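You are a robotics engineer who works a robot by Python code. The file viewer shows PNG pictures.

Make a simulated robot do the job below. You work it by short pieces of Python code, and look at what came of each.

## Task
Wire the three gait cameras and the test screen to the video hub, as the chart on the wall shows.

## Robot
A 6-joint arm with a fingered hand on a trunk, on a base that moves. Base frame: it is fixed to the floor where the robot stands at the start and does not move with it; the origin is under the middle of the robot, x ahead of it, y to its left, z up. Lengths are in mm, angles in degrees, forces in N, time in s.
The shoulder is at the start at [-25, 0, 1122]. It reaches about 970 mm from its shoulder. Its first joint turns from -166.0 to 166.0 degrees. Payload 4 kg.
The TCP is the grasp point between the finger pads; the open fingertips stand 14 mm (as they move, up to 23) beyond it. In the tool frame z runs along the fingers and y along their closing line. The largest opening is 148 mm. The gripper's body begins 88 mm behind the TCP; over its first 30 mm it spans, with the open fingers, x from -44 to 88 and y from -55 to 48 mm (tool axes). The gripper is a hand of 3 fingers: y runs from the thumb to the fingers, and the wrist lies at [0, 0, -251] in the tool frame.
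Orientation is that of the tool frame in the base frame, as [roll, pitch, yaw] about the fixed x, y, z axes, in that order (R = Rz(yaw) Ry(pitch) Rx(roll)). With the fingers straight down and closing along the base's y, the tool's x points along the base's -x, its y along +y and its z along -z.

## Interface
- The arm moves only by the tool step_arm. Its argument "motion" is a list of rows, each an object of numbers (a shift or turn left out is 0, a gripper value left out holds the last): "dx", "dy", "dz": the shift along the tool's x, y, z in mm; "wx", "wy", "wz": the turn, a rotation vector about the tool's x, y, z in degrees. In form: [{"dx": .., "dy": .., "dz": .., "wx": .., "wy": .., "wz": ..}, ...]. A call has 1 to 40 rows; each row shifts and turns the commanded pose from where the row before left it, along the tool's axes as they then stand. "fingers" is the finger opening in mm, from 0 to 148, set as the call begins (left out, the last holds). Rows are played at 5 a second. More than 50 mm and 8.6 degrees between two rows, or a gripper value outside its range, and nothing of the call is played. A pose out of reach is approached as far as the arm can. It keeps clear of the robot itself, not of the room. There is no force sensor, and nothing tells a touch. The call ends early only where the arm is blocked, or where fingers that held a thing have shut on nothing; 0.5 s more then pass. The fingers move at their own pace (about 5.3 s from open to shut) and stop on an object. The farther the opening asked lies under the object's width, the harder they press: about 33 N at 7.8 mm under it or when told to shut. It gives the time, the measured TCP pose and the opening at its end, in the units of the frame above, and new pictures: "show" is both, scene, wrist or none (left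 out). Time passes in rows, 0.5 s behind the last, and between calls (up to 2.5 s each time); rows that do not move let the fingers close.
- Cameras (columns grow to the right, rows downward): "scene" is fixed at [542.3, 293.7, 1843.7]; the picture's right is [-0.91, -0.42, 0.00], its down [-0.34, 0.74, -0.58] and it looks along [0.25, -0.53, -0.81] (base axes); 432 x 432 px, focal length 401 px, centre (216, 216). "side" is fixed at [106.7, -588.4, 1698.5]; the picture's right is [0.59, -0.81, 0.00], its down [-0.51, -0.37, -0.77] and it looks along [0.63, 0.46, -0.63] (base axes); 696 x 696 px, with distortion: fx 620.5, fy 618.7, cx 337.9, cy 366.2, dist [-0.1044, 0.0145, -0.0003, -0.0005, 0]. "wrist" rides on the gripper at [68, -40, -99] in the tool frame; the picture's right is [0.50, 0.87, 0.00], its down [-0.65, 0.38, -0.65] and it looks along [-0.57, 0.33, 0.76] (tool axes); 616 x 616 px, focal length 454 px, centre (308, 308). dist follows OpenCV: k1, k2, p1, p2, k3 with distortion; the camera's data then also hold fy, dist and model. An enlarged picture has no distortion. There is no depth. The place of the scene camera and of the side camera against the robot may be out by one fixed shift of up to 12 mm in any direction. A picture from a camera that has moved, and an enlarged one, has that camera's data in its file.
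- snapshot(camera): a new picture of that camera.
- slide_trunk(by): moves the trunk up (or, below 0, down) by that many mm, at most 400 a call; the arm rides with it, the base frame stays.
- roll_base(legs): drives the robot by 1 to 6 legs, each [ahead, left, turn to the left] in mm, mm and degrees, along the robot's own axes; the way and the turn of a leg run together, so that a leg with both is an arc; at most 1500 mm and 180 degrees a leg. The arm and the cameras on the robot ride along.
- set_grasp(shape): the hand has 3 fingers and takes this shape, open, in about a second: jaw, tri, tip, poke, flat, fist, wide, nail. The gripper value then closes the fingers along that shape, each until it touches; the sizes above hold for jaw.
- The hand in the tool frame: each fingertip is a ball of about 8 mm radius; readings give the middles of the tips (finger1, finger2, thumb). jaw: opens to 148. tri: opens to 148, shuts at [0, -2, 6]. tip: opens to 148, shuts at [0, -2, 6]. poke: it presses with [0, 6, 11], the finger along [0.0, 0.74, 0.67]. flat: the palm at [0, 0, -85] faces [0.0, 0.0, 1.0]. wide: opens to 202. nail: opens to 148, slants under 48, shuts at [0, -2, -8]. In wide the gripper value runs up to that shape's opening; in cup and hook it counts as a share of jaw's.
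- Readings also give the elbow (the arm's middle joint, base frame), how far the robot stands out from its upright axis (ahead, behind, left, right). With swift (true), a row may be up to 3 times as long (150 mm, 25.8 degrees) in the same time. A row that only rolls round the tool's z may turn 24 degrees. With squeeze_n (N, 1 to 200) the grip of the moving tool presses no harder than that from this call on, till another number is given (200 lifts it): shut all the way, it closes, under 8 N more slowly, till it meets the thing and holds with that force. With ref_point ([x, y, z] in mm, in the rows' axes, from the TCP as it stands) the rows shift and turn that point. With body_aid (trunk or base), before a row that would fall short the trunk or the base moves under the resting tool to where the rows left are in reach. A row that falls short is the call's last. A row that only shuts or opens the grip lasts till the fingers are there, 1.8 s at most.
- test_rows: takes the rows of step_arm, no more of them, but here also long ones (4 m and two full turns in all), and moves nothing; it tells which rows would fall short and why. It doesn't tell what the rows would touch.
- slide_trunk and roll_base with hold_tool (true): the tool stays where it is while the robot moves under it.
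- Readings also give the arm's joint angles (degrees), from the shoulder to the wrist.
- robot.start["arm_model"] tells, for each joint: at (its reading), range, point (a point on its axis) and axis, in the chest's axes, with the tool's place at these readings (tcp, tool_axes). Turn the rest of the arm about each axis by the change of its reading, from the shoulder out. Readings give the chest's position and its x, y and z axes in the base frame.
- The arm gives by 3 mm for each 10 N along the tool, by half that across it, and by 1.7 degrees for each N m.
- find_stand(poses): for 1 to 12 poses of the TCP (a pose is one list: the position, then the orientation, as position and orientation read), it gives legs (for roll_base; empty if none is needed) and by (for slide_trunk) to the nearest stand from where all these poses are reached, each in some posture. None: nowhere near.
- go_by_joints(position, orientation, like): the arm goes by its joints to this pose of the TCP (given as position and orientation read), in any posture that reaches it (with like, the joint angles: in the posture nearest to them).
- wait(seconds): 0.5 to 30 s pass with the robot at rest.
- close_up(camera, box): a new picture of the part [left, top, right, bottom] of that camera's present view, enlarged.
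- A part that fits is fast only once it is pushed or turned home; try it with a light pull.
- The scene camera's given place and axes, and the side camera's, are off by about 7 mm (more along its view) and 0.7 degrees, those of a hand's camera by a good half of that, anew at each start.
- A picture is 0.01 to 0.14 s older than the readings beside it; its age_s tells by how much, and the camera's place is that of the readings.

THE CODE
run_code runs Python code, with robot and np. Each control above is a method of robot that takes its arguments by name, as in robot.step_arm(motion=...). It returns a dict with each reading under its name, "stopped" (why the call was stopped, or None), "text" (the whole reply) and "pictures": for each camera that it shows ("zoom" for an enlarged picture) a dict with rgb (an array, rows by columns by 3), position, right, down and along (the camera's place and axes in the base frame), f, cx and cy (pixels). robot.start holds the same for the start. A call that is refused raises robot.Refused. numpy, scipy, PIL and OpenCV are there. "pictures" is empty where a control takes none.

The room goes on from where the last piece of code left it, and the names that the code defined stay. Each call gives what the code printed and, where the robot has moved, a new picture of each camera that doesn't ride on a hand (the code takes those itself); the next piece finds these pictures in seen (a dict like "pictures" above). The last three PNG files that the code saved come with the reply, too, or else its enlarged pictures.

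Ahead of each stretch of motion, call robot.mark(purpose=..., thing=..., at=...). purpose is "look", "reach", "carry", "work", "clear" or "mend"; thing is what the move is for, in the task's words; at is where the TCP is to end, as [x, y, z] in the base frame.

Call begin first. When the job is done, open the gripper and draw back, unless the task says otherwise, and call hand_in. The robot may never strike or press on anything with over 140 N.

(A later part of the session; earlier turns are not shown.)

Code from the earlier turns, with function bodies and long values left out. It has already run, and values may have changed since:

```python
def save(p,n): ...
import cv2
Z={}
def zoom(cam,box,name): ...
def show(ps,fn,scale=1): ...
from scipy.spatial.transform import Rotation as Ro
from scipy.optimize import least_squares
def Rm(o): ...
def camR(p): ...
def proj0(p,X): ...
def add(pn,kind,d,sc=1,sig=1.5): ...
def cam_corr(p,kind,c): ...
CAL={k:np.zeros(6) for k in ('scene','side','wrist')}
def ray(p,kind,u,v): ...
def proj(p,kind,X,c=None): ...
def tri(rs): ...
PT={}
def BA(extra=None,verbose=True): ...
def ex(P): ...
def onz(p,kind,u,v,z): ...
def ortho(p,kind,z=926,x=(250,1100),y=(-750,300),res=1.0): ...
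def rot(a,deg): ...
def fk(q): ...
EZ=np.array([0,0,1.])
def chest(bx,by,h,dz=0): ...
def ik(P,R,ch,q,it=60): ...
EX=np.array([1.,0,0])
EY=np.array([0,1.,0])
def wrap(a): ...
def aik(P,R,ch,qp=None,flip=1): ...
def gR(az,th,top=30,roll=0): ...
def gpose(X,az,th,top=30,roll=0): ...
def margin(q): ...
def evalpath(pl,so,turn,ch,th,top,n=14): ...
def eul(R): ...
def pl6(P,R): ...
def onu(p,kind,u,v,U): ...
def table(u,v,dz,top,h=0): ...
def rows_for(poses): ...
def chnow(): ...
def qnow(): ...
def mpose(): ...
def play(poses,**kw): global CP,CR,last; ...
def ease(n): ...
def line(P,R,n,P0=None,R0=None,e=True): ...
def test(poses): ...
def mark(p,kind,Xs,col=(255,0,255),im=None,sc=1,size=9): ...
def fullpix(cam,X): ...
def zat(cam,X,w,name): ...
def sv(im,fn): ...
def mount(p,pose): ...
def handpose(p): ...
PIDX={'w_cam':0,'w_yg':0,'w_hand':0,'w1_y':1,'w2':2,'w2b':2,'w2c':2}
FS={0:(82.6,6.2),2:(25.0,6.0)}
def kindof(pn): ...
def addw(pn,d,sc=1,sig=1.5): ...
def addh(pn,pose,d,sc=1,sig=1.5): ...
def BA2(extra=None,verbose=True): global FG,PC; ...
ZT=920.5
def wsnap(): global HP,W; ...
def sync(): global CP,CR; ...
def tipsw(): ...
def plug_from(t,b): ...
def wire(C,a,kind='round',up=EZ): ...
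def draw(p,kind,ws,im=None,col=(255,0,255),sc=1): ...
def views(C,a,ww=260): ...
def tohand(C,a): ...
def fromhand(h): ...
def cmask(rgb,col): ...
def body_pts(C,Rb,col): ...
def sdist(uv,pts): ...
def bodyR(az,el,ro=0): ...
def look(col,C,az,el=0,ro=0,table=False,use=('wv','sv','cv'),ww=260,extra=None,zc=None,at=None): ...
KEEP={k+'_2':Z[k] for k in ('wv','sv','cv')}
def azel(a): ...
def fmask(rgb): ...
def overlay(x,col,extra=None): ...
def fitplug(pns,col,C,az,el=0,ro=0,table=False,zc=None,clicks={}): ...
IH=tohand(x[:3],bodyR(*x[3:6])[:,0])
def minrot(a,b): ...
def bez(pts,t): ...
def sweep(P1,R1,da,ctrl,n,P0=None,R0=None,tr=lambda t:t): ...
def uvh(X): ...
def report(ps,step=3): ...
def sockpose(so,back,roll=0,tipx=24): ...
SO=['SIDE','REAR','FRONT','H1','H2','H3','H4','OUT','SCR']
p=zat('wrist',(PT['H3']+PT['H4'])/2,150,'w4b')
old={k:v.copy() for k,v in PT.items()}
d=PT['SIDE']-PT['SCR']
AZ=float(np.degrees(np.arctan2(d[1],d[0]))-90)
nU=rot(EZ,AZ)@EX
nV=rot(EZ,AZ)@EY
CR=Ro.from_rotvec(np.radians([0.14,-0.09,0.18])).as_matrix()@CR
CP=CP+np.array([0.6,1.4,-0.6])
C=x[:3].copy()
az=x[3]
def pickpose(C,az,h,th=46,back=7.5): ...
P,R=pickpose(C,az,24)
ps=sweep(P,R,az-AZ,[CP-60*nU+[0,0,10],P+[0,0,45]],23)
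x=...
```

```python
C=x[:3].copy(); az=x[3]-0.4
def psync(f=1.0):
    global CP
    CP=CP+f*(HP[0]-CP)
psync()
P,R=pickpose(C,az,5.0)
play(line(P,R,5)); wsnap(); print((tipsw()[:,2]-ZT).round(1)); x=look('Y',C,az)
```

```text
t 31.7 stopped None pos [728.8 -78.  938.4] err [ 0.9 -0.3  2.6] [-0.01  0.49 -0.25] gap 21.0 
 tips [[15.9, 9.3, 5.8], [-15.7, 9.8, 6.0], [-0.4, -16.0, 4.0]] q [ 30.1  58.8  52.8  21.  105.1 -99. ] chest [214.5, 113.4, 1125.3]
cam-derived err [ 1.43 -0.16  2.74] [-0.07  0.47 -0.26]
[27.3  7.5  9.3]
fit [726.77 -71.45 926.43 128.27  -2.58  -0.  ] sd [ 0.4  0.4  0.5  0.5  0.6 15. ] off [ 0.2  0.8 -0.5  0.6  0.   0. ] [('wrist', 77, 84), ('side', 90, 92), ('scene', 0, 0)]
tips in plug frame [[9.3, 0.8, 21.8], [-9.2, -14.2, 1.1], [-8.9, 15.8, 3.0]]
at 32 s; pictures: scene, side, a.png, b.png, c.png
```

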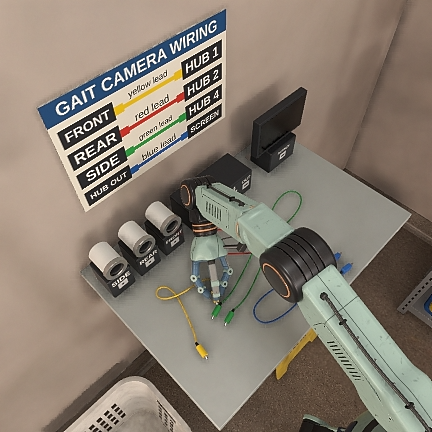

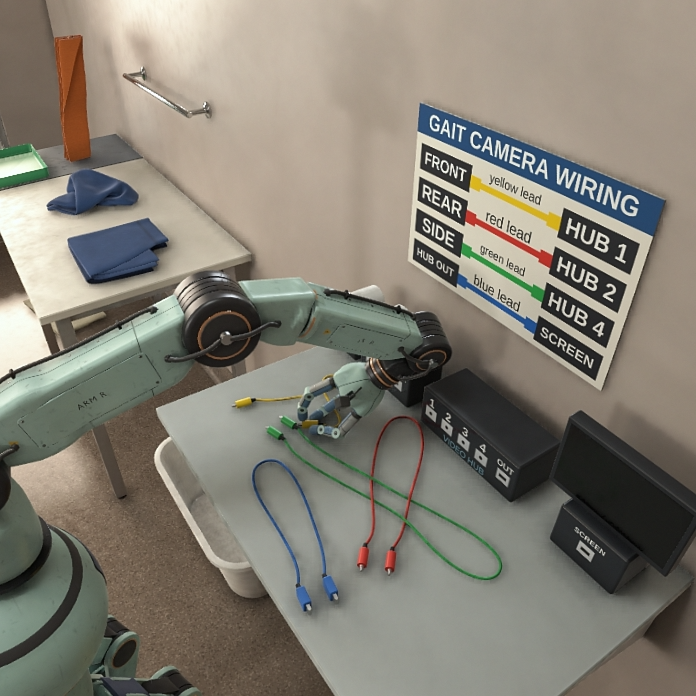

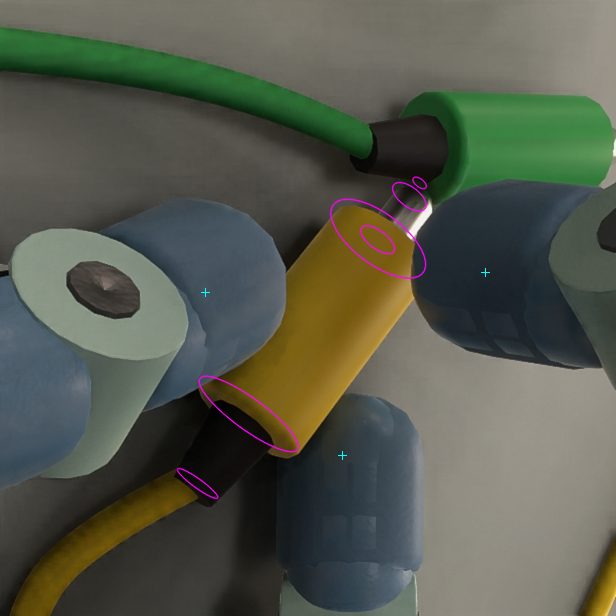

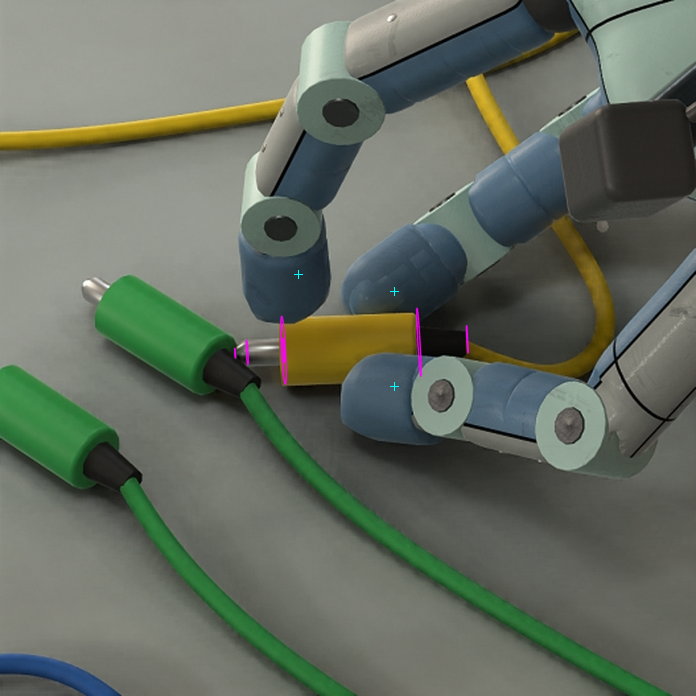

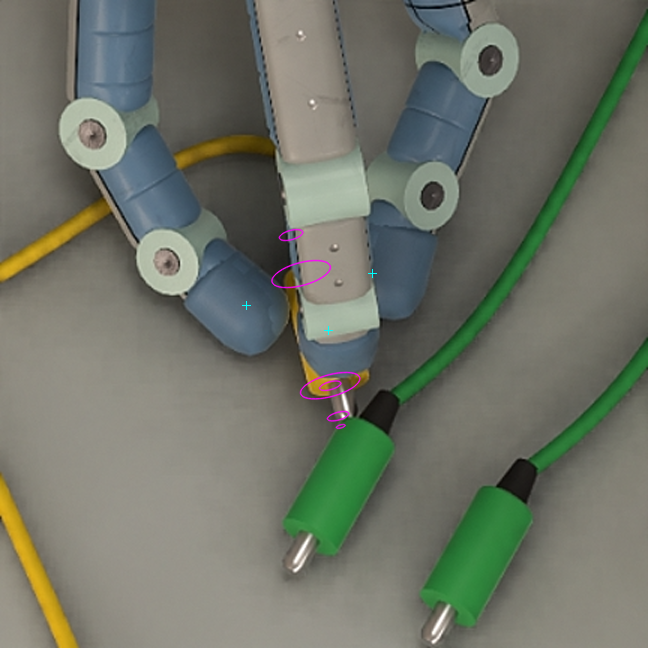

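```python
def wfix(name='wv'): return zoom('wrist',[170,130,430,390],name)
w_pre=wfix('w_pre'); s_pre=Z['sv']; c_pre=Z['cv']
ps=line(CP+[0,0,-0.7],CR,1); ps+=[ps[-1]]*3
play(ps,fingers=11,squeeze_n=5); wsnap()
def raw(at):
    wfix(); zat('side',at,80,'sv'); zat('scene',at,60,'cv')
raw(C); show([w_pre,Z['wv']],'a.png'); show([s_pre,Z['sv']],'b.png'); show([c_pre,Z['cv']],'c.png',1.5)
```

```text
t 32.9 stopped None pos [728.4 -77.2 936.8] err [0.5 0.5 1.7] [-0.01  0.49 -0.25] gap 16.2 
 tips [[8.7, 4.8, 4.1], [-12.3, 9.9, 4.8], [0.7, -13.2, 3.3]] q [ 30.1  58.8  53.   21.  104.9 -99.2] chest [214.8, 113.3, 1125.3]
cam-derived err [-1.18 -0.27  2.54] [-0.03  0.38 -0.21]
at 33 s; pictures: scene, side, a.png, b.png, c.png
```

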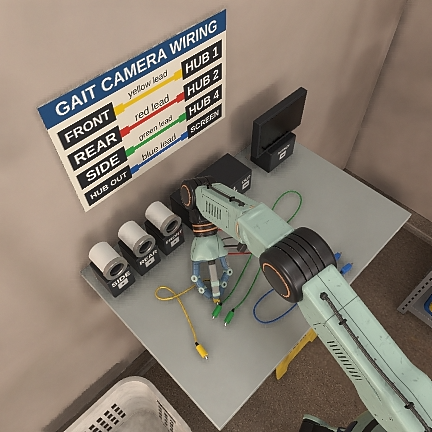

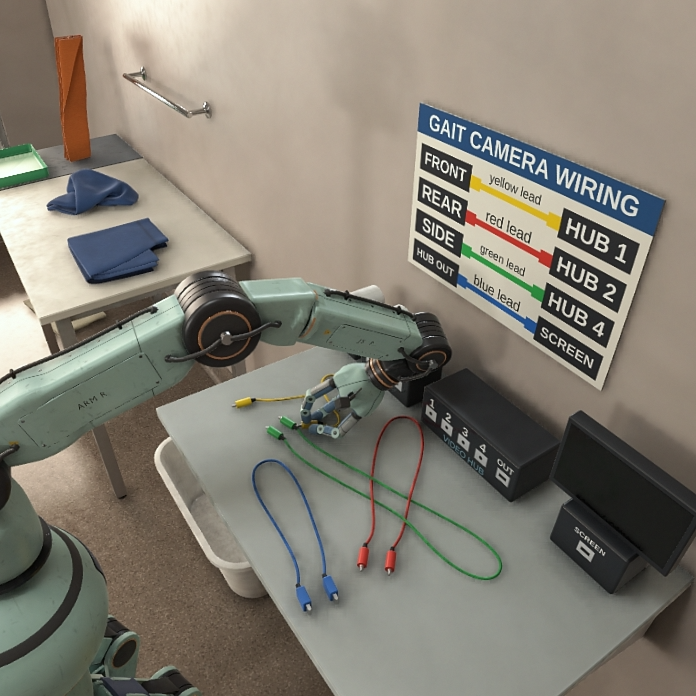

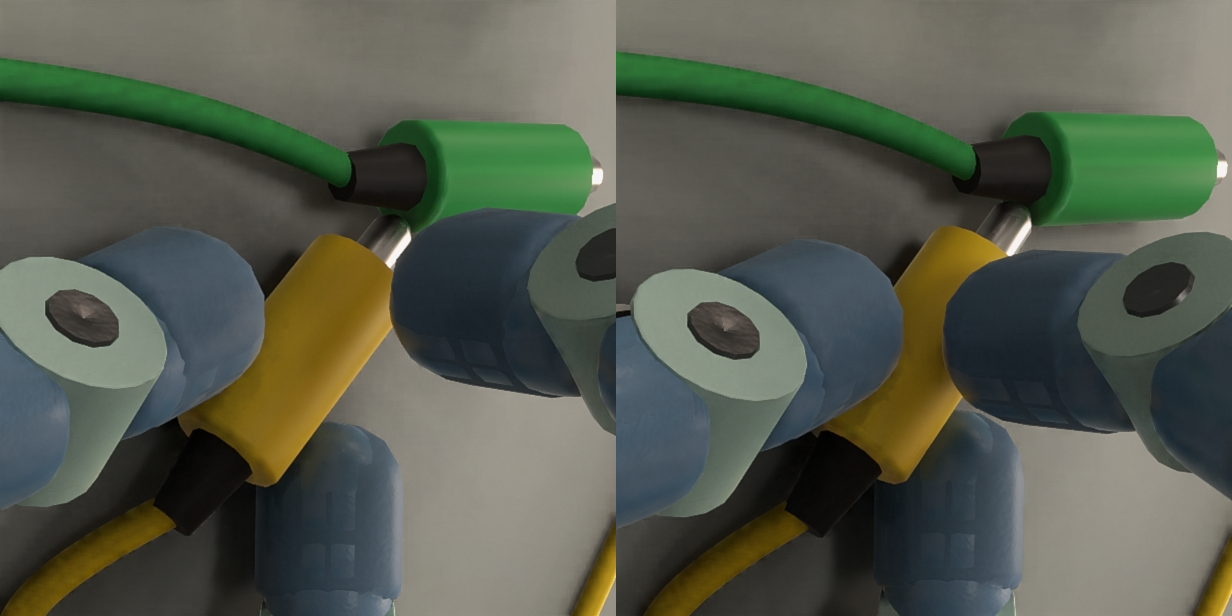

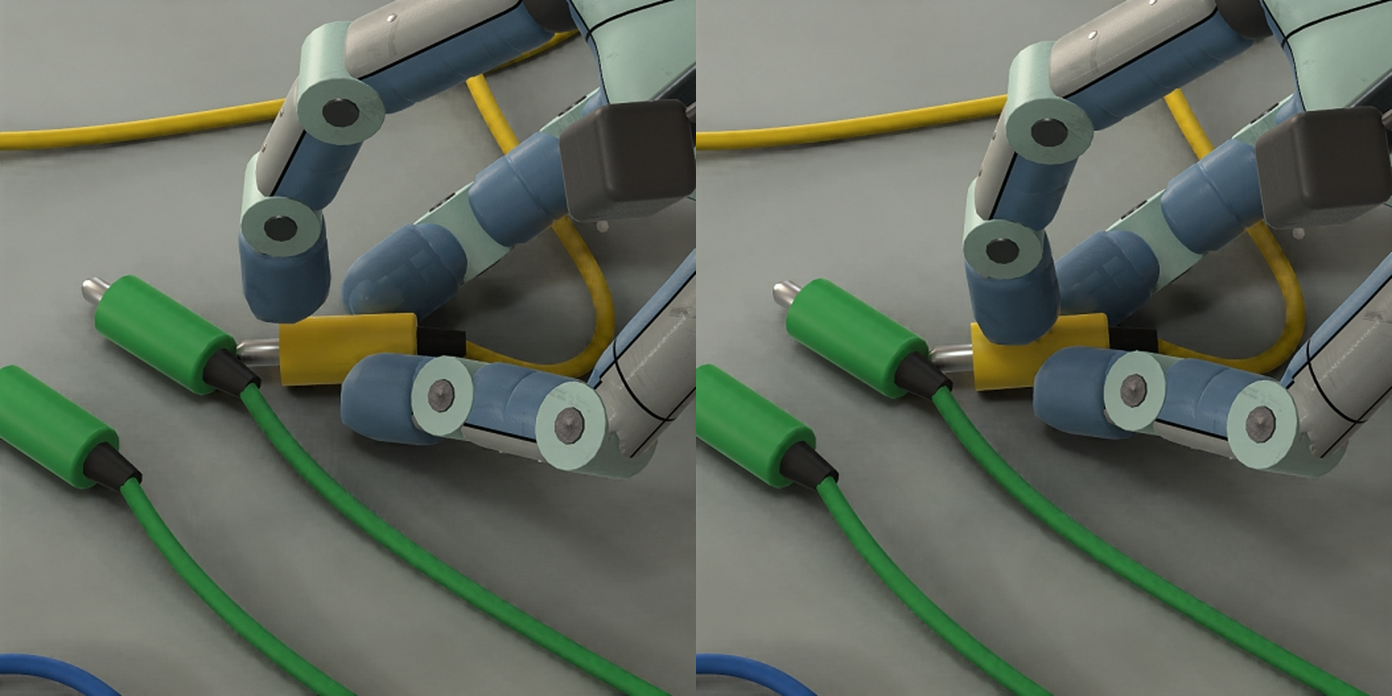

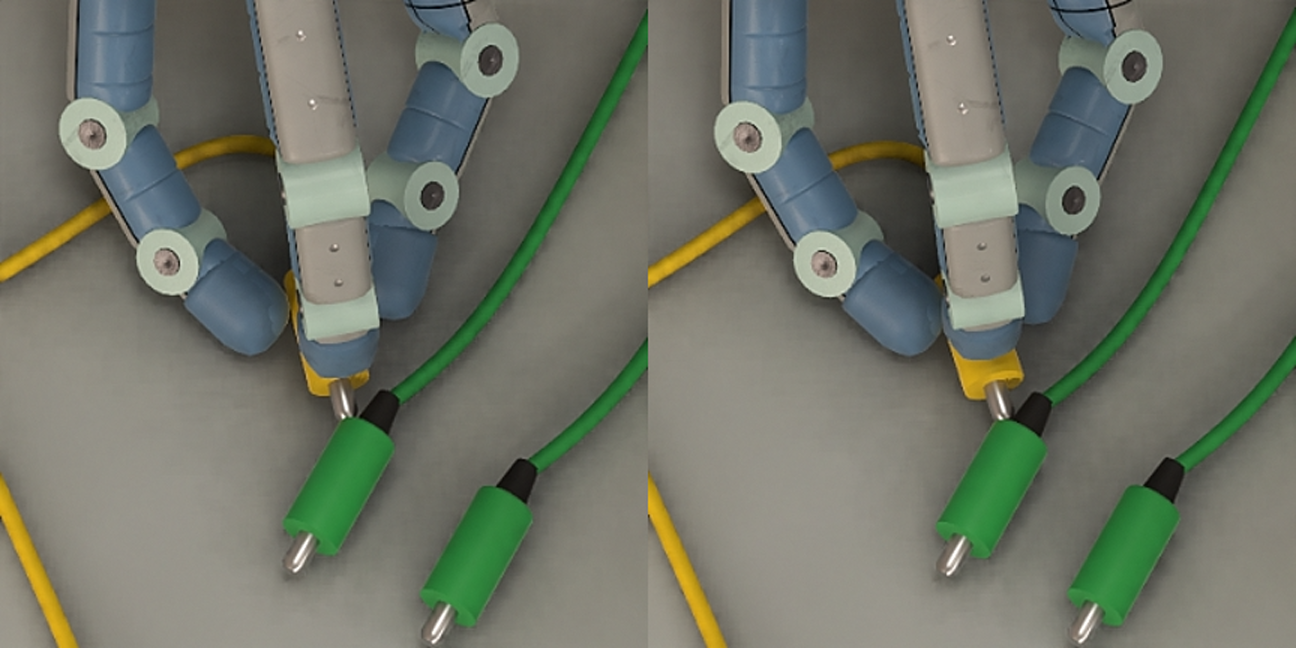

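```python
robot.mark(purpose='carry',thing='yellow lead plug to HUB 1',at=[float(v) for v in gpose(PT['H1']-45*nU,AZ,46)[0]])
wa=wfix('wa')
play(line(CP+[0,0,20],CR,3)); wb=wfix('wb')
last=robot.wait(seconds=2); print(last['finger_gap'],last['fingertips']); wsnap(); raw(C+[0,0,16])
show([wa,wb,Z['wv']],'a.png'); save(Z['sv'],'b.png'); show([Z['cv']],'c.png',1.5)
```

```text
t 33.9 stopped None pos [727.5 -76.6 954.4] err [-0.4  1.1 -0.7] [-0.04  0.39 -0.35] gap 14.1 
 tips [[8.7, 4.8, 4.1], [-12.9, 8.2, 6.3], [-0.4, -15.5, 5.9]] q [ 30.1  57.2  53.3  21.2 106.  -98.7] chest [215.3, 112.8, 1125.9]
14.1 [[8.7, 4.8, 4.1], [-14.0, 7.4, 6.0], [-0.4, -15.5, 5.9]]
cam-derived err [ 0.46  1.04 -0.31] [-0.03  0.28 -0.19]
at 36 s; pictures: scene, side, a.png, b.png, c.png
```

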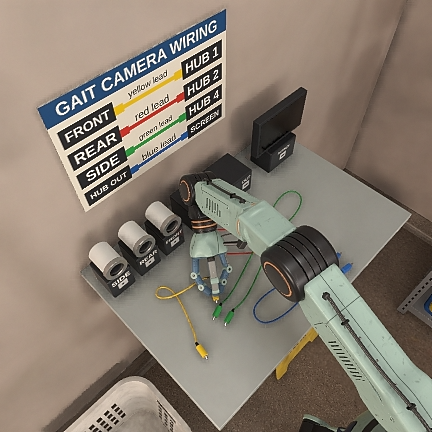

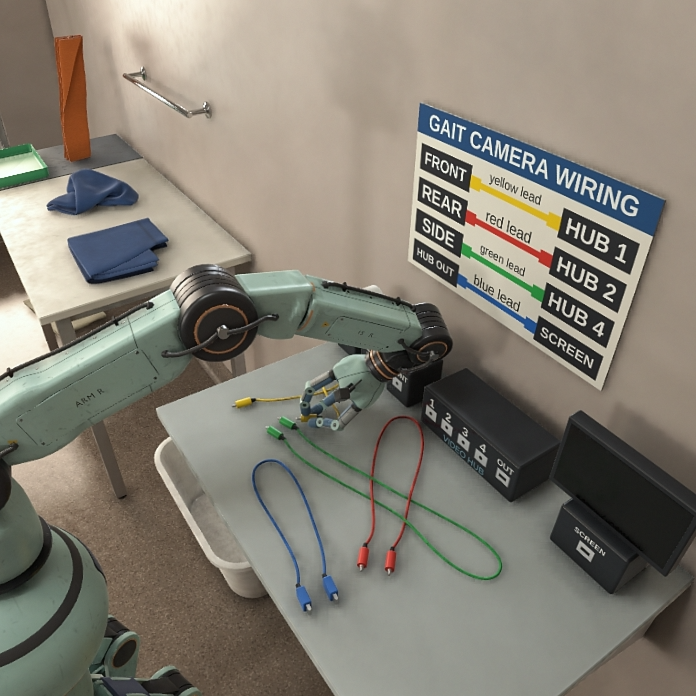

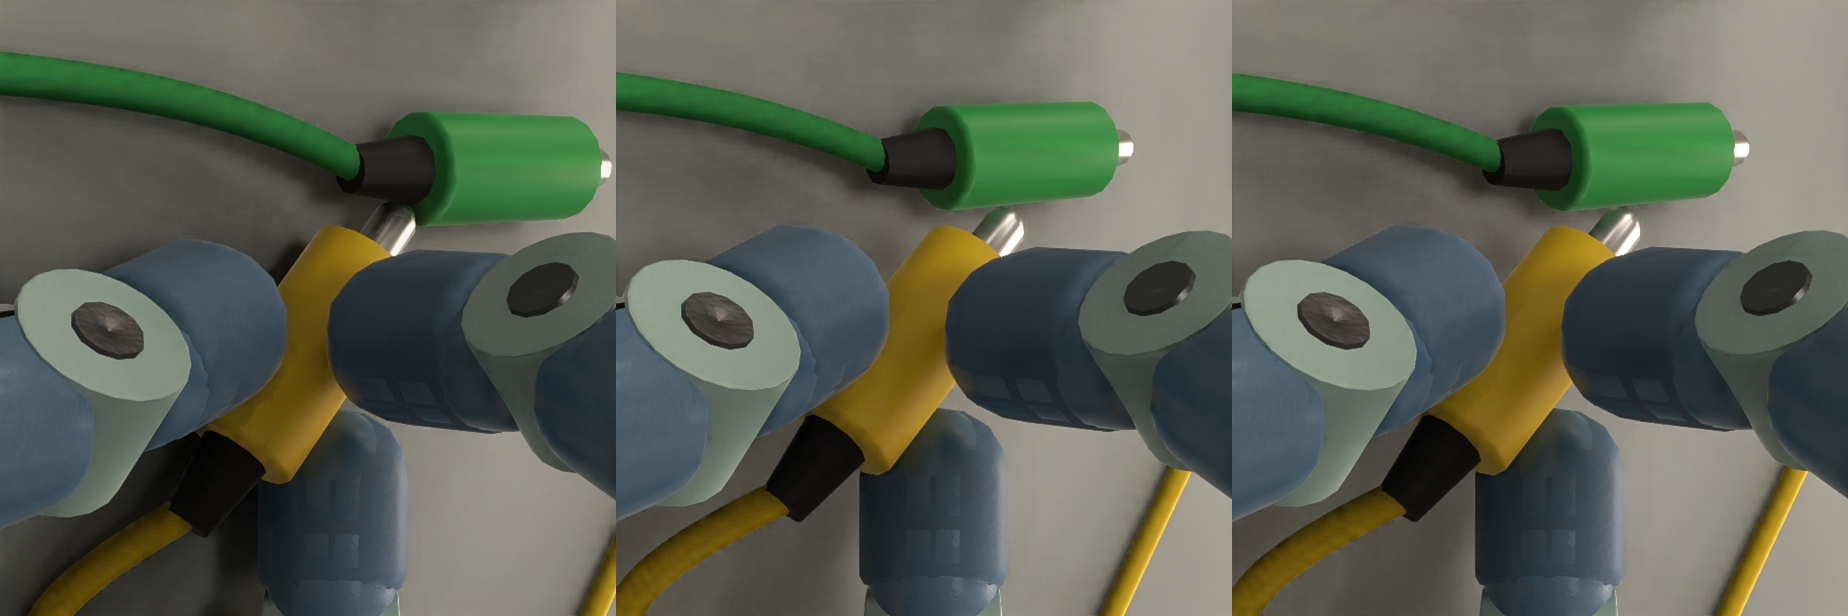

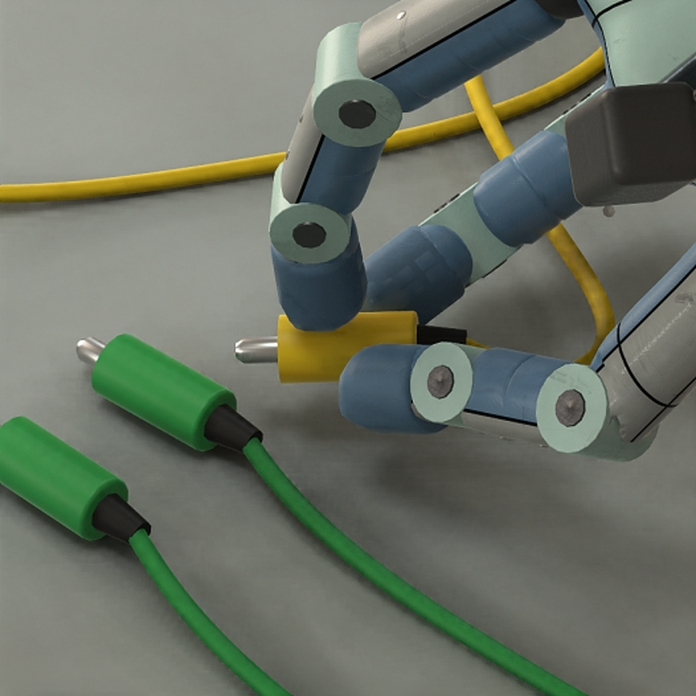

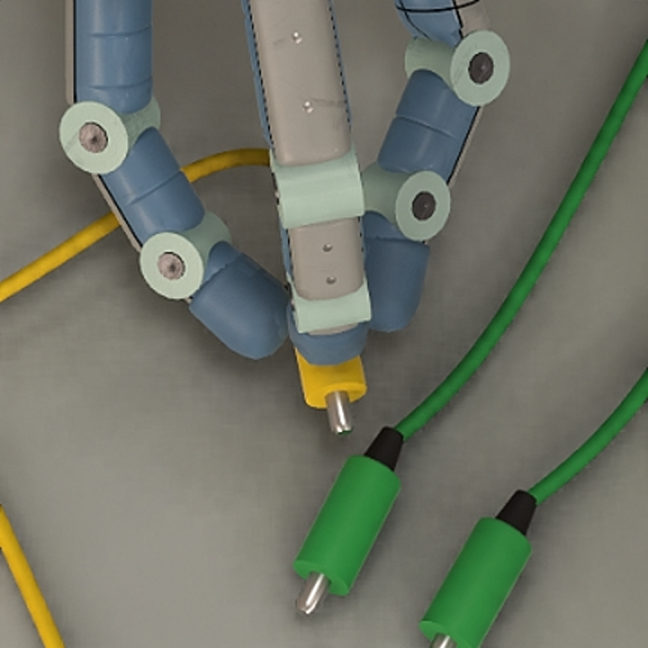

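```python
def fitplug(pns,col,C,az,el=0,ro=0,table=False,zc=None,clicks={},anch={}):
    global OFF
    data=[]
    for pn in pns:
        p=Z[pn]; k=kindof(pn); o,Rc=cam_corr(p,k,CAL[k]); ppm=p['f']/((C-o)@Rc[:,2]); m=cmask(p['rgb'],col); c=np.zeros((0,2))
        ks=int(ppm*5)|1; op=cv2.morphologyEx(m,cv2.MORPH_OPEN,cv2.getStructuringElement(cv2.MORPH_ELLIPSE,(ks,ks)))
        n,lab,st,ce=cv2.connectedComponentsWithStats(op)
        if n>=2:
            dd=np.linalg.norm(ce[1:]-proj(p,k,C)[0],axis=1)/ppm
            if dd.min()<22:
                sel=np.isin(lab,1+np.where(dd<=max(dd.min(),13))[0]).astype(np.uint8)
                reg=cv2.dilate(sel,cv2.getStructuringElement(cv2.MORPH_ELLIPSE,(int(ppm*3)|1,)*2))&m
                cs,_=cv2.findContours(reg,cv2.RETR_EXTERNAL,cv2.CHAIN_APPROX_NONE); c=np.vstack([q[:,0] for q in cs])
                c=c[sdist(c.astype(float),c.astype(float))>-max(1.2,0.25*ppm)]
                fm=cv2.morphologyEx(fmask(p['rgb']),cv2.MORPH_OPEN,np.ones((7,7),np.uint8)); fm=cv2.dilate(fm,cv2.getStructuringElement(cv2.MORPH_ELLIPSE,(13,13)))
                c=c[fm[c[:,1],c[:,0]]==0]+0.5
        data.append((pn,p,k,ppm,c[::max(1,int(ppm/2))]))
    x0=np.r_[C,az,el,ro,np.zeros(2*len(data))]; sg=np.r_[10,10,10,15,15,15,np.repeat([1.3 if d[2]=='wrist' else 0.25 for d in data],2)]
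    def res(x,s_in):
        Rb=bodyR(x[3],x[4],x[5] if col=='B' else 0); B=body_pts(x[:3],Rb,col); r=[]
        for i,(pn,p,k,ppm,c) in enumerate(data):
            off=x[6+2*i:8+2*i]*ppm
            if len(c):
                d=(sdist(proj(p,k,B)+off,c)+0.5)/ppm; sc=np.where(d>0,2*s_in,s_in); r.append(d/np.sqrt(1+(d/sc)**2)/0.4)
            for L,uv in clicks.get(pn,[]):
                L=np.array([L,0,0.]) if np.isscalar(L) else np.array(L); r.append((proj(p,k,x[:3]+Rb@L)[0]+off-uv)/ppm/0.2)
            for X,uv in anch.get(pn,[]): r.append((proj(p,k,X)[0]+off-uv)/ppm/0.15)
        r.append((x-x0)/sg)
        if table: r.append([(x[2]-(ZT+7 if zc is None else zc))/0.1,x[4]/0.3])
        return np.concatenate(r)
    x=x0
    for s_in in (4,1.2,0.4): so=least_squares(res,x,args=(s_in,)); x=so.x
    sd=np.sqrt(np.diag(np.linalg.inv(so.jac.T@so.jac))); B=body_pts(x[:3],bodyR(*x[3:6]),col)
    OFF={d[0]:x[6+2*i:8+2*i]*d[3] for i,d in enumerate(data)}
    print('fit',x[:6].round(2),'sd',sd[:6].round(1),'off',x[6:].round(1),[(k,int((np.abs((sdist(proj(p,k,B)+OFF[pn],c)+0.5)/ppm)<0.35).sum()) if len(c) else 0,len(c)) for pn,p,k,ppm,c in data])
    return x[:6]
def overlay(x,col,extra=None):
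    C=x[:3]; Rb=bodyR(*x[3:6]); T=CP+np.array(last['fingertips'])@CR.T; print('tips in plug frame',((T-C)@Rb).round(1).tolist())
    ws=wireB(C,Rb) if col=='B' else wire(C,Rb[:,0])
    for pn,fn,sc in (('wv','a.png',1),('sv','b.png',1),('cv','c.png',1.5)):
        k=kindof(pn); p=dict(Z[pn]); o=OFF.get(pn,[0,0]); p['cx']+=o[0]; p['cy']+=o[1]
        im=draw(p,k,ws,sc=sc)
        if extra is not None: im=mark(p,k,np.array(extra),col=(0,255,255),sc=sc,im=im)
        sv(im,fn)
def look(col,C,az,el=0,ro=0,table=False,use=('wv','sv','cv'),extra=None,zc=None,at=None,fixed=False):
    at=C if at is None else at
    wfix() if fixed else zat('wrist',at,260,'wv')
    zat('side',at,80,'sv'); zat('scene',at,60,'cv')
    x=fitplug(use,col,np.array(C,float),az,el,ro,table,zc); overlay(x,col,extra); return x
def tohand(C,a): return CR.T@(C-CP),CR.T@a
def fromhand(h): return CP+CR@h[0],CR@h[1]
def setIH(x):
    global IH
    IH=tohand(x[:3],bodyR(*x[3:6])[:,0]); print('IH',IH[0].round(1),IH[1].round(3))
x=fitplug(('wv','sv','cv'),'Y',C+[0,0,16],az); setIH(x)
P,R,az=sockpose('H1',6); da=(AZ-az)%360-360; print(da)
ps=sweep(P,R,da,[CP+[5,-5,40],P-45*nU+[0,0,12]],23); report(ps,6)
if test(ps):
    play(ps); wsnap(); C2,a2=fromhand(IH); x=look('Y',C2,*azel(a2),extra=[PT['H1']],at=C2+10*nU,fixed=True)
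```

```text
fit [724.51 -70.71 942.47 127.53  -0.82  -0.  ] sd [ 0.2  0.2  0.3  0.5  0.6 15. ] off [ 0.5  1.   0.1 -0.   0.1  0.1] [('wrist', 53, 58), ('side', 80, 83), ('scene', 71, 74)]
IH [-3.9 -0.8 14.3] [0.611 0.31  0.729]
-148.41624382014635
0 tcp [708. 187.  37.] wrist [852.  77. 212.] [ 31.  56.  55.  23. 105. -97.] 
6 tcp [726. 166.  57.] wrist [780.  -7. 230.] [ 40.  46.  73.  40.  89. -81.] 
12 tcp [772. 114.  63.] wrist [681. -44. 236.] [ 47.  36.  94.  63.  62. -67.] 
18 tcp [820.  76.  57.] wrist [645.  23. 229.] [ 42.  30. 107.  99.  31. -64.] 
22 tcp [838.  71.  53.] wrist [655.  78. 224.] [ 35.  29. 109. 133.  16. -79.] 
max joint step 9.3 max row 12.7 8.1
every row is in reach
fingertips at the last pose, as now bent (base frame): [[818.0, -236.0, 977.0], [802.0, -244.0, 962.0], [813.0, -220.0, 963.0]]
t 41.0 stopped None pos [ 808.2 -232.6  972.7] err [-0.4 -0.1 -0.5] [-0.2   0.44 -0.1 ] gap 14.1 
 tips [[8.7, 4.8, 4.1], [-14.0, 7.4, 6.0], [-0.4, -15.5, 5.9]] q [ 35.1  29.2 108.9 133.5  15.8 -79.7] chest [215.2, 112.7, 1125.9]
cam-derived err [-1.51  1.37 -0.11] [-0.18  0.31 -0.09]
fit [ 812.75 -235.18  960.73  -22.9    -3.91    0.  ] sd [ 0.3  0.2  0.3  0.4  0.6 15. ] off [ 0.  -0.3  0.   0.   0.   0. ] [('wrist', 47, 52), ('side', 56, 67), ('scene', 34, 64)]
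tips in plug frame [[3.8, 1.0, 17.2], [-6.4, -12.5, 1.7], [-6.2, 14.1, 2.1]]
at 41 s; pictures: scene, side, a.png, b.png, c.png
```

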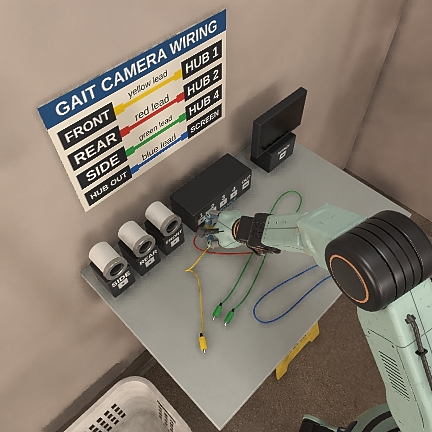

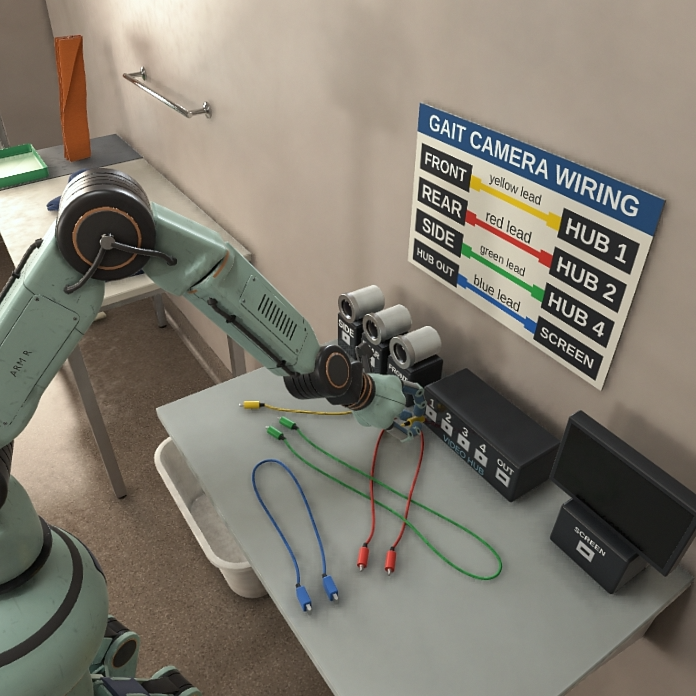

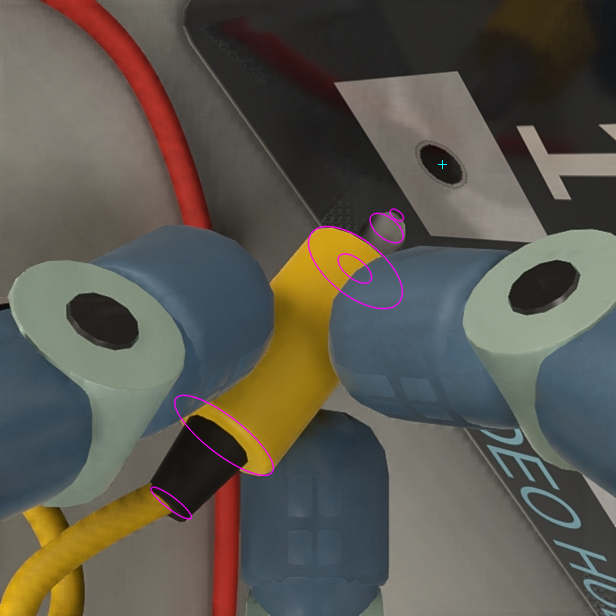

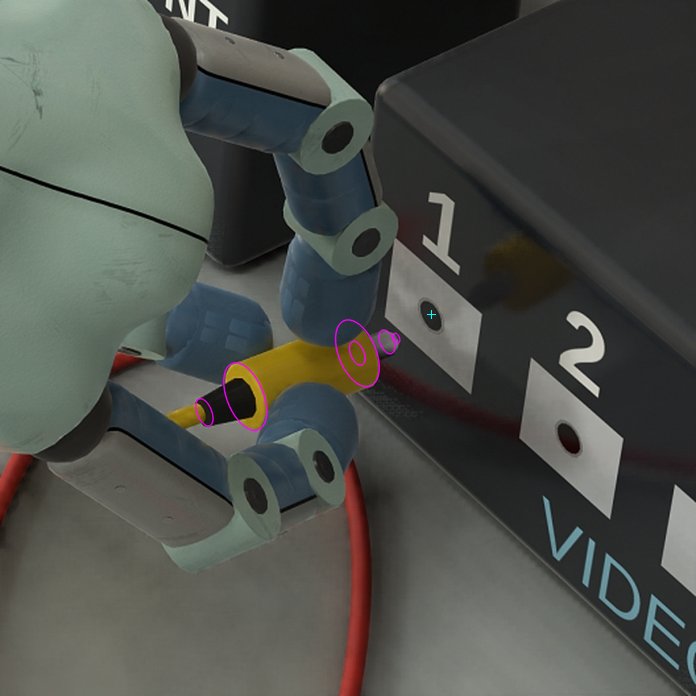

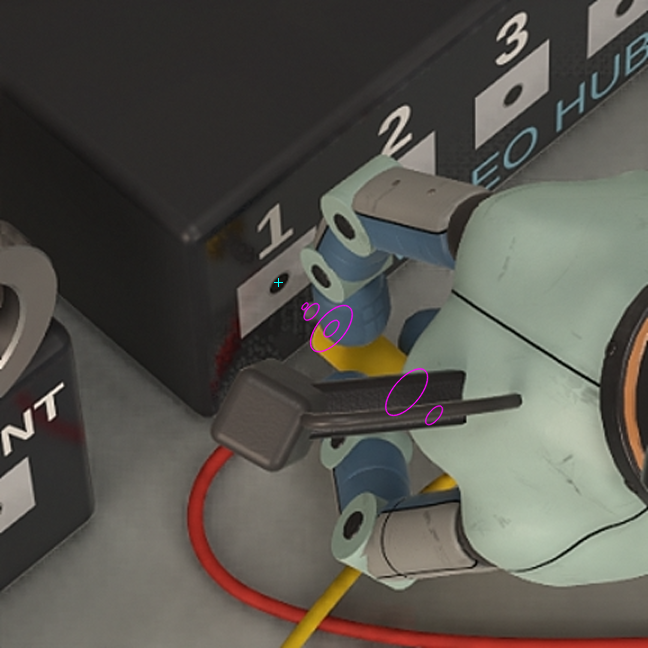

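```python
def rel(x,so):
    a=bodyR(*x[3:6])[:,0]; t=x[:3]+24*a-PT[so]; print('tip rel socket (u,v,h)',np.array([t@nU,t@nV,t[2]]).round(2),'daz',round(wrap(x[3]-AZ),1),'el',round(x[4],1))
x=fitplug(('wv','sv','cv'),'Y',x[:3],x[3],x[4],clicks={'wv':[(21.5,(388,227)),(-24,(170,504))],'sv':[(21.5,(387,343)),(-24,(203,412))]},anch={'wv':[(PT['H1'],(441,164))]})
rel(x,'H1'); setIH(x)
P,R,_=sockpose('H1',2.5); P2=P+12.5*nU
robot.mark(purpose='work',thing='yellow lead plug into HUB 1',at=[float(v) for v in P2])
ps=line(P,R,3); ps+=line(P2,R,4,P,R,e=False); report(ps,6)
play(ps); wsnap(); C2,a2=fromhand(IH); x=look('Y',C2,*azel(a2),extra=[PT['H1']],fixed=True); rel(x,'H1')
```

```text
fit [ 812.64 -235.15  960.98  -23.15   -3.93    0.  ] sd [ 0.2  0.2  0.2  0.2  0.3 15. ] off [-0.1 -0.4 -0.   0.2 -0.1  0.1] [('wrist', 47, 52), ('side', 56, 68), ('scene', 34, 64)]
tip rel socket (u,v,h) [-9.17 -0.47 -1.31] daz -2.3 el -3.9
IH [-5.3 -2.1 11.8] [0.547 0.319 0.774]
0 tcp [840.  71.  52.] wrist [654.  75. 220.] [ 35.  30. 109. 135.  18. -82.] 
6 tcp [857.  70.  52.] wrist [662.  70. 211.] [ 36.  32. 107. 137.  21. -85.] 
max joint step 3.0 max row 3.1 1.8
t 43.0 stopped None pos [ 824.7 -240.   973.5] err [-0.7 -0.4  1. ] [-0.12 -0.02  0.06] gap 11.7 
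 tips [[10.4, 6.4, 5.1], [-10.2, 6.0, 5.4], [-0.2, -12.1, 5.1]] q [ 35.8  31.8 107.2 137.4  21.4 -85.3] chest [215.3, 112.8, 1125.9]
cam-derived err [-1.38  0.81 -1.98] [-0.19 -0.06 -0.03]
fit [ 825.5  -237.76  951.31  -29.13   23.42   -0.  ] sd [ 0.3  0.2  0.5  1.5  2.  15. ] off [-0. -0.  0. -0.  0.  0.] [('wrist', 0, 0), ('side', 26, 36), ('scene', 29, 41)]
tips in plug frame [[22.3, -0.3, 20.2], [7.8, -11.8, 11.0], [4.6, 8.6, 12.3]]
tip rel socket (u,v,h) [ 1.65 -0.54  0.2 ] daz -8.2 el 23.4
at 43 s; pictures: scene, side, a.png, b.png, c.png
```

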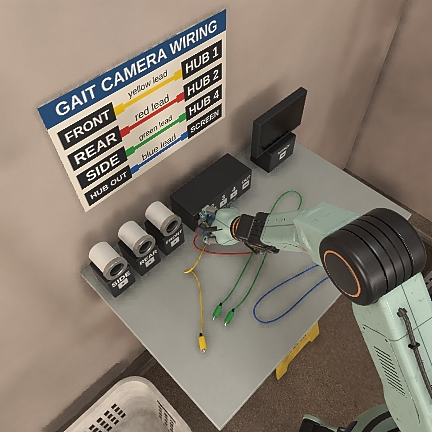

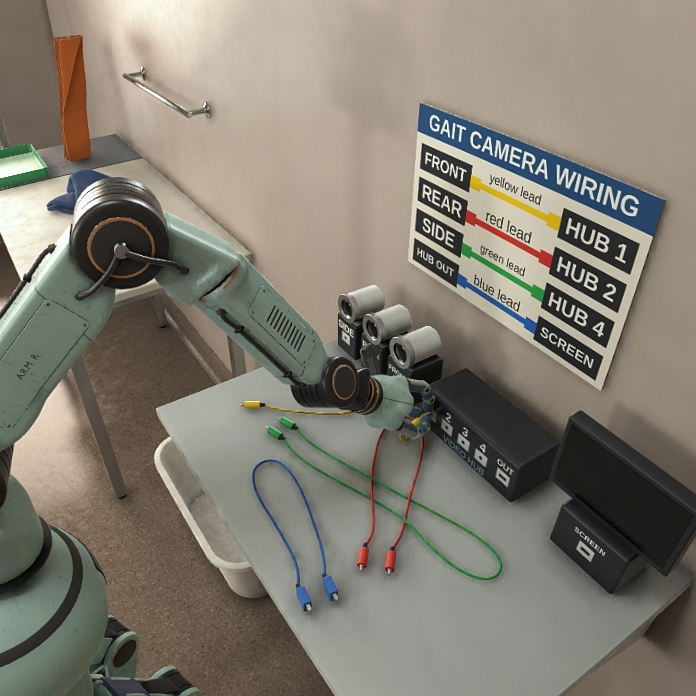

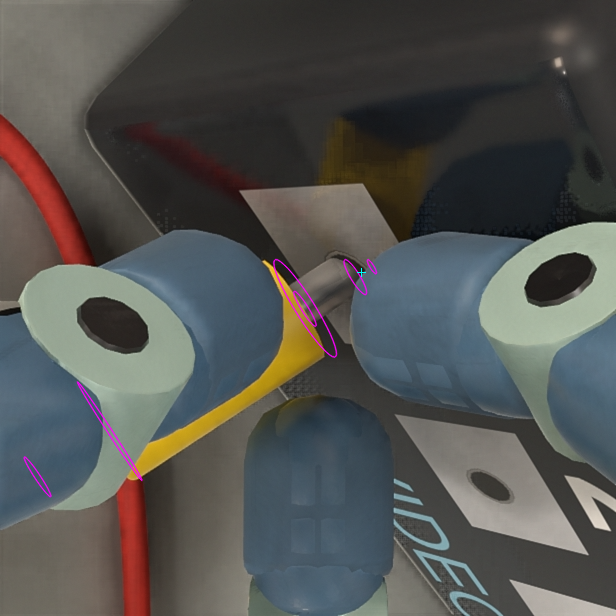

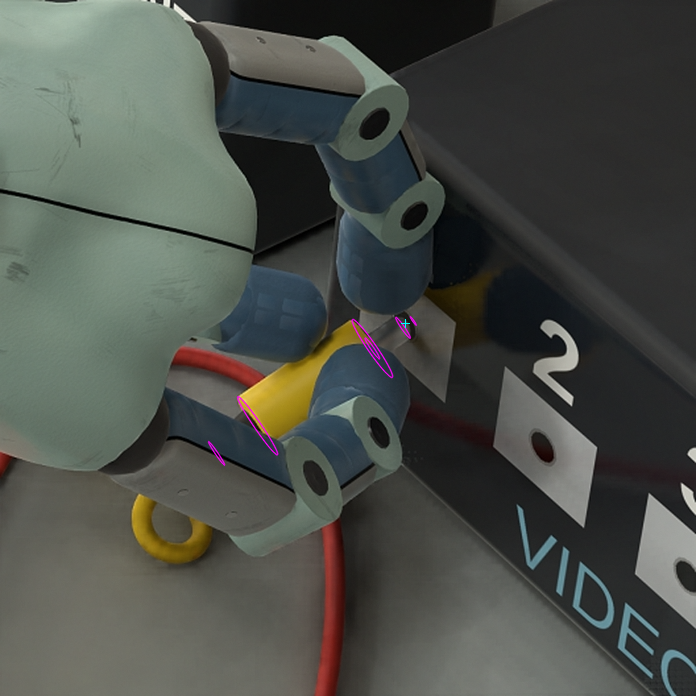

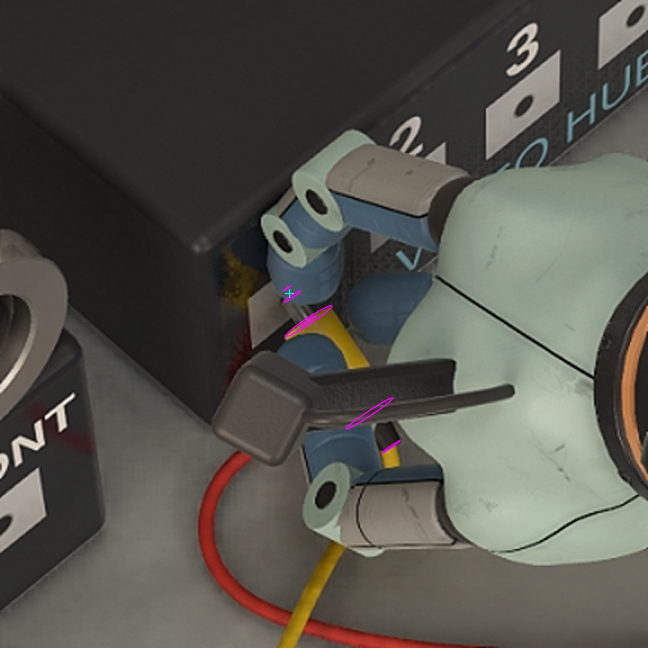

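```python
KEEP.update({k+'_5':Z[k] for k in ('wv','sv','cv')})
wsnap(); save(W,'a.png')
p=zat('side',x[:3]+[-20,0,-10],116,'sv'); save(p,'b.png')
p=zat('scene',[780,-130,930],130,'tmp'); show([p],'c.png',2)
```

```text
cam-derived err [-1.39  0.8  -1.98] [-0.19 -0.06 -0.04]
at 43 s; pictures: a.png, b.png, c.png
```

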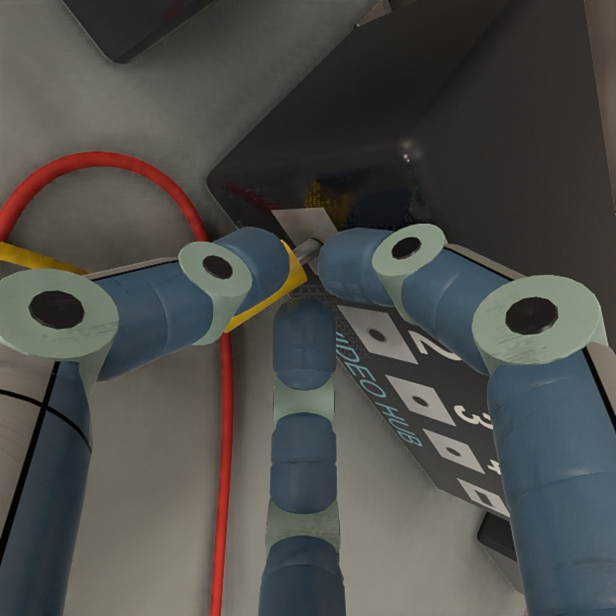

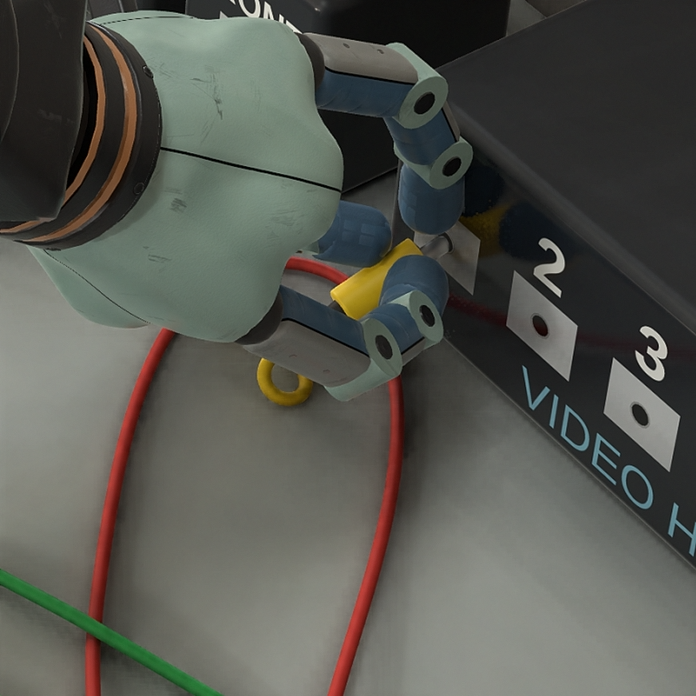

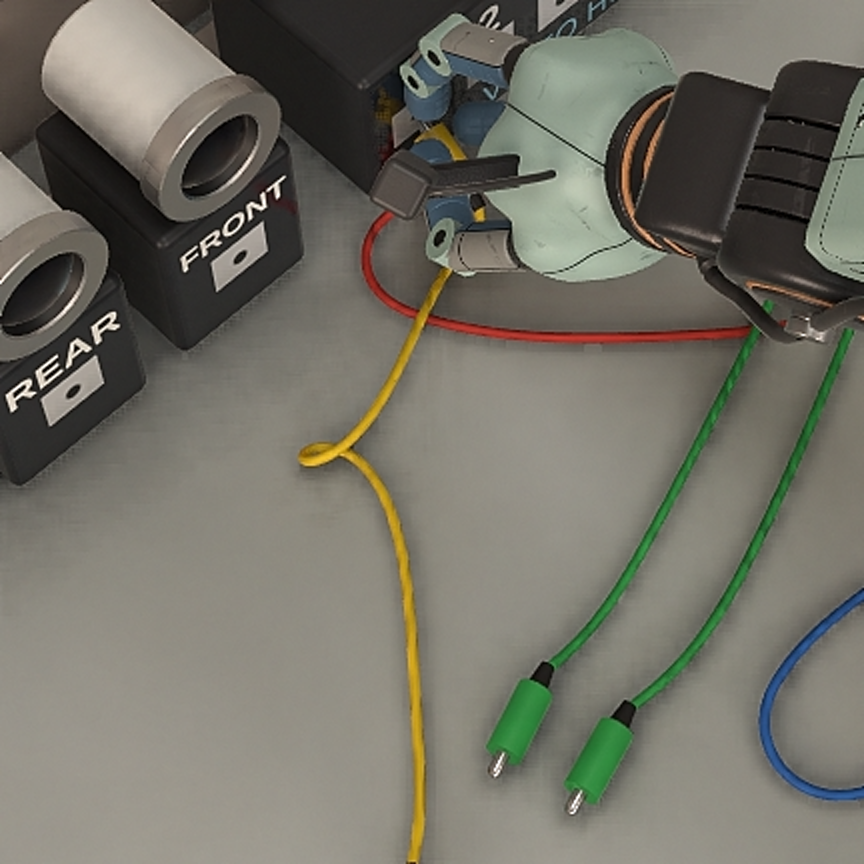

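```python
def cpose(X,az,th,roll=0):
    R=gR(az,th,30,roll); return np.array(X)-R@np.array([0,0,6.]),R
x=fitplug(('wv','sv','cv'),'Y',x[:3],x[3],x[4],clicks={'wv':[(14,(297,307))]},anch={'wv':[(PT['H2'],(490,486))]}); rel(x,'H1')
a=bodyR(*x[3:6])[:,0]; X=x[:3]-5*a+[0,0,1]; X0=CP+6*CR[:,2]; print(uvh(X0),uvh(X))
P1,R1=cpose(X0-9*nU+[0,0,1]+2*nV,AZ,59); P2,R2=cpose(X,AZ-2,68)
robot.mark(purpose='mend',thing='yellow lead plug at HUB 1',at=[float(v) for v in P2])
ps=line(P1,R1,3,e=False); ps+=line(P2,R2,4,P1,R1); report(ps,3); report(line(*cpose(PT['H1']-20*nU,AZ,78),10),20)
if test(ps):
    play(ps,fingers=30); wsnap(); x=look('Y',x[:3],x[3],x[4],extra=[PT['H1']],fixed=True); rel(x,'H1')
```

```text
fit [ 825.65 -237.75  951.27  -29.15   23.71   -0.  ] sd [ 0.3  0.2  0.4  1.4  1.7 15. ] off [-1.  -0.  -0.   0.   0.1  0. ] [('wrist', 0, 0), ('side', 37, 44), ('scene', 28, 41)]
tip rel socket (u,v,h) [ 1.73 -0.47  0.27] daz -8.3 el 23.7
[861.25362944  70.40991307  48.16983768] [851.62684908  72.8848895   29.75423211]
0 tcp [853.  71.  52.] wrist [652.  71. 201.] [ 36.  32. 109. 144.  25. -92.] 
3 tcp [847.  73.  48.] wrist [628.  74. 170.] [  36.   34.  114.  155.   38. -103.] 
5 tcp [846.  73.  36.] wrist [617.  79. 138.] [  35.   37.  116.  162.   47. -108.] LIMIT
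6 tcp [846.  73.  32.] wrist [613.  81. 126.] [  35.   38.  116.  163.   51. -110.] LIMIT
max joint step 6.4 max row 6.0 2.8
0 tcp [856.  70.  51.] wrist [657.  70. 204.] [ 36.  32. 108. 141.  24. -89.] 
7 tcp [851.  70.  43.] wrist [610.  70. 113.] [  36.   40.  116.  161.   58. -110.] LIMIT
8 tcp [851.  70.  42.] wrist [607.  70. 102.] [  36.   42.  116.  162.   62. -110.] LIMIT
9 tcp [850.  70.  41.] wrist [605.  70.  94.] [  36.   43.  116.  162.   65. -111.] LIMIT
max joint step 5.6 max row 1.5 3.4
every row is in reach
fingertips at the last pose, as now bent (base frame): [[826.0, -237.0, 962.0], [814.0, -245.0, 943.0], [823.0, -224.0, 943.0]]
t 44.9 stopped None pos [ 816.1 -233.7  951.5] err [-0.4 -0.3 -1. ] [-0.2   0.25  0.03] gap 30.4 
 tips [[19.2, 10.7, 6.5], [-20.0, 11.2, 5.3], [0.2, -22.8, 6.3]] q [  35.2   38.4  116.2  163.3   50.6 -109.8] chest [215.4, 112.8, 1125.9]
cam-derived err [-1.49 -0.06 -1.61] [-0.16  0.31 -0.01]
fit [ 825.7  -237.53  950.75  -28.     21.98    0.  ] sd [ 0.2  0.2  0.3  0.3  0.5 15. ] off [-0.5  0.7 -0.  -0.1  0.   0. ] [('wrist', 99, 103), ('side', 74, 81), ('scene', 84, 109)]
tips in plug frame [[11.2, 1.0, 16.7], [-11.4, -20.2, -7.4], [-13.6, 19.3, -6.4]]
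tip rel socket (u,v,h) [ 2.03  0.15 -0.92] daz -7.1 el 22.0
at 45 s; pictures: scene, side, a.png, b.png, c.png
```

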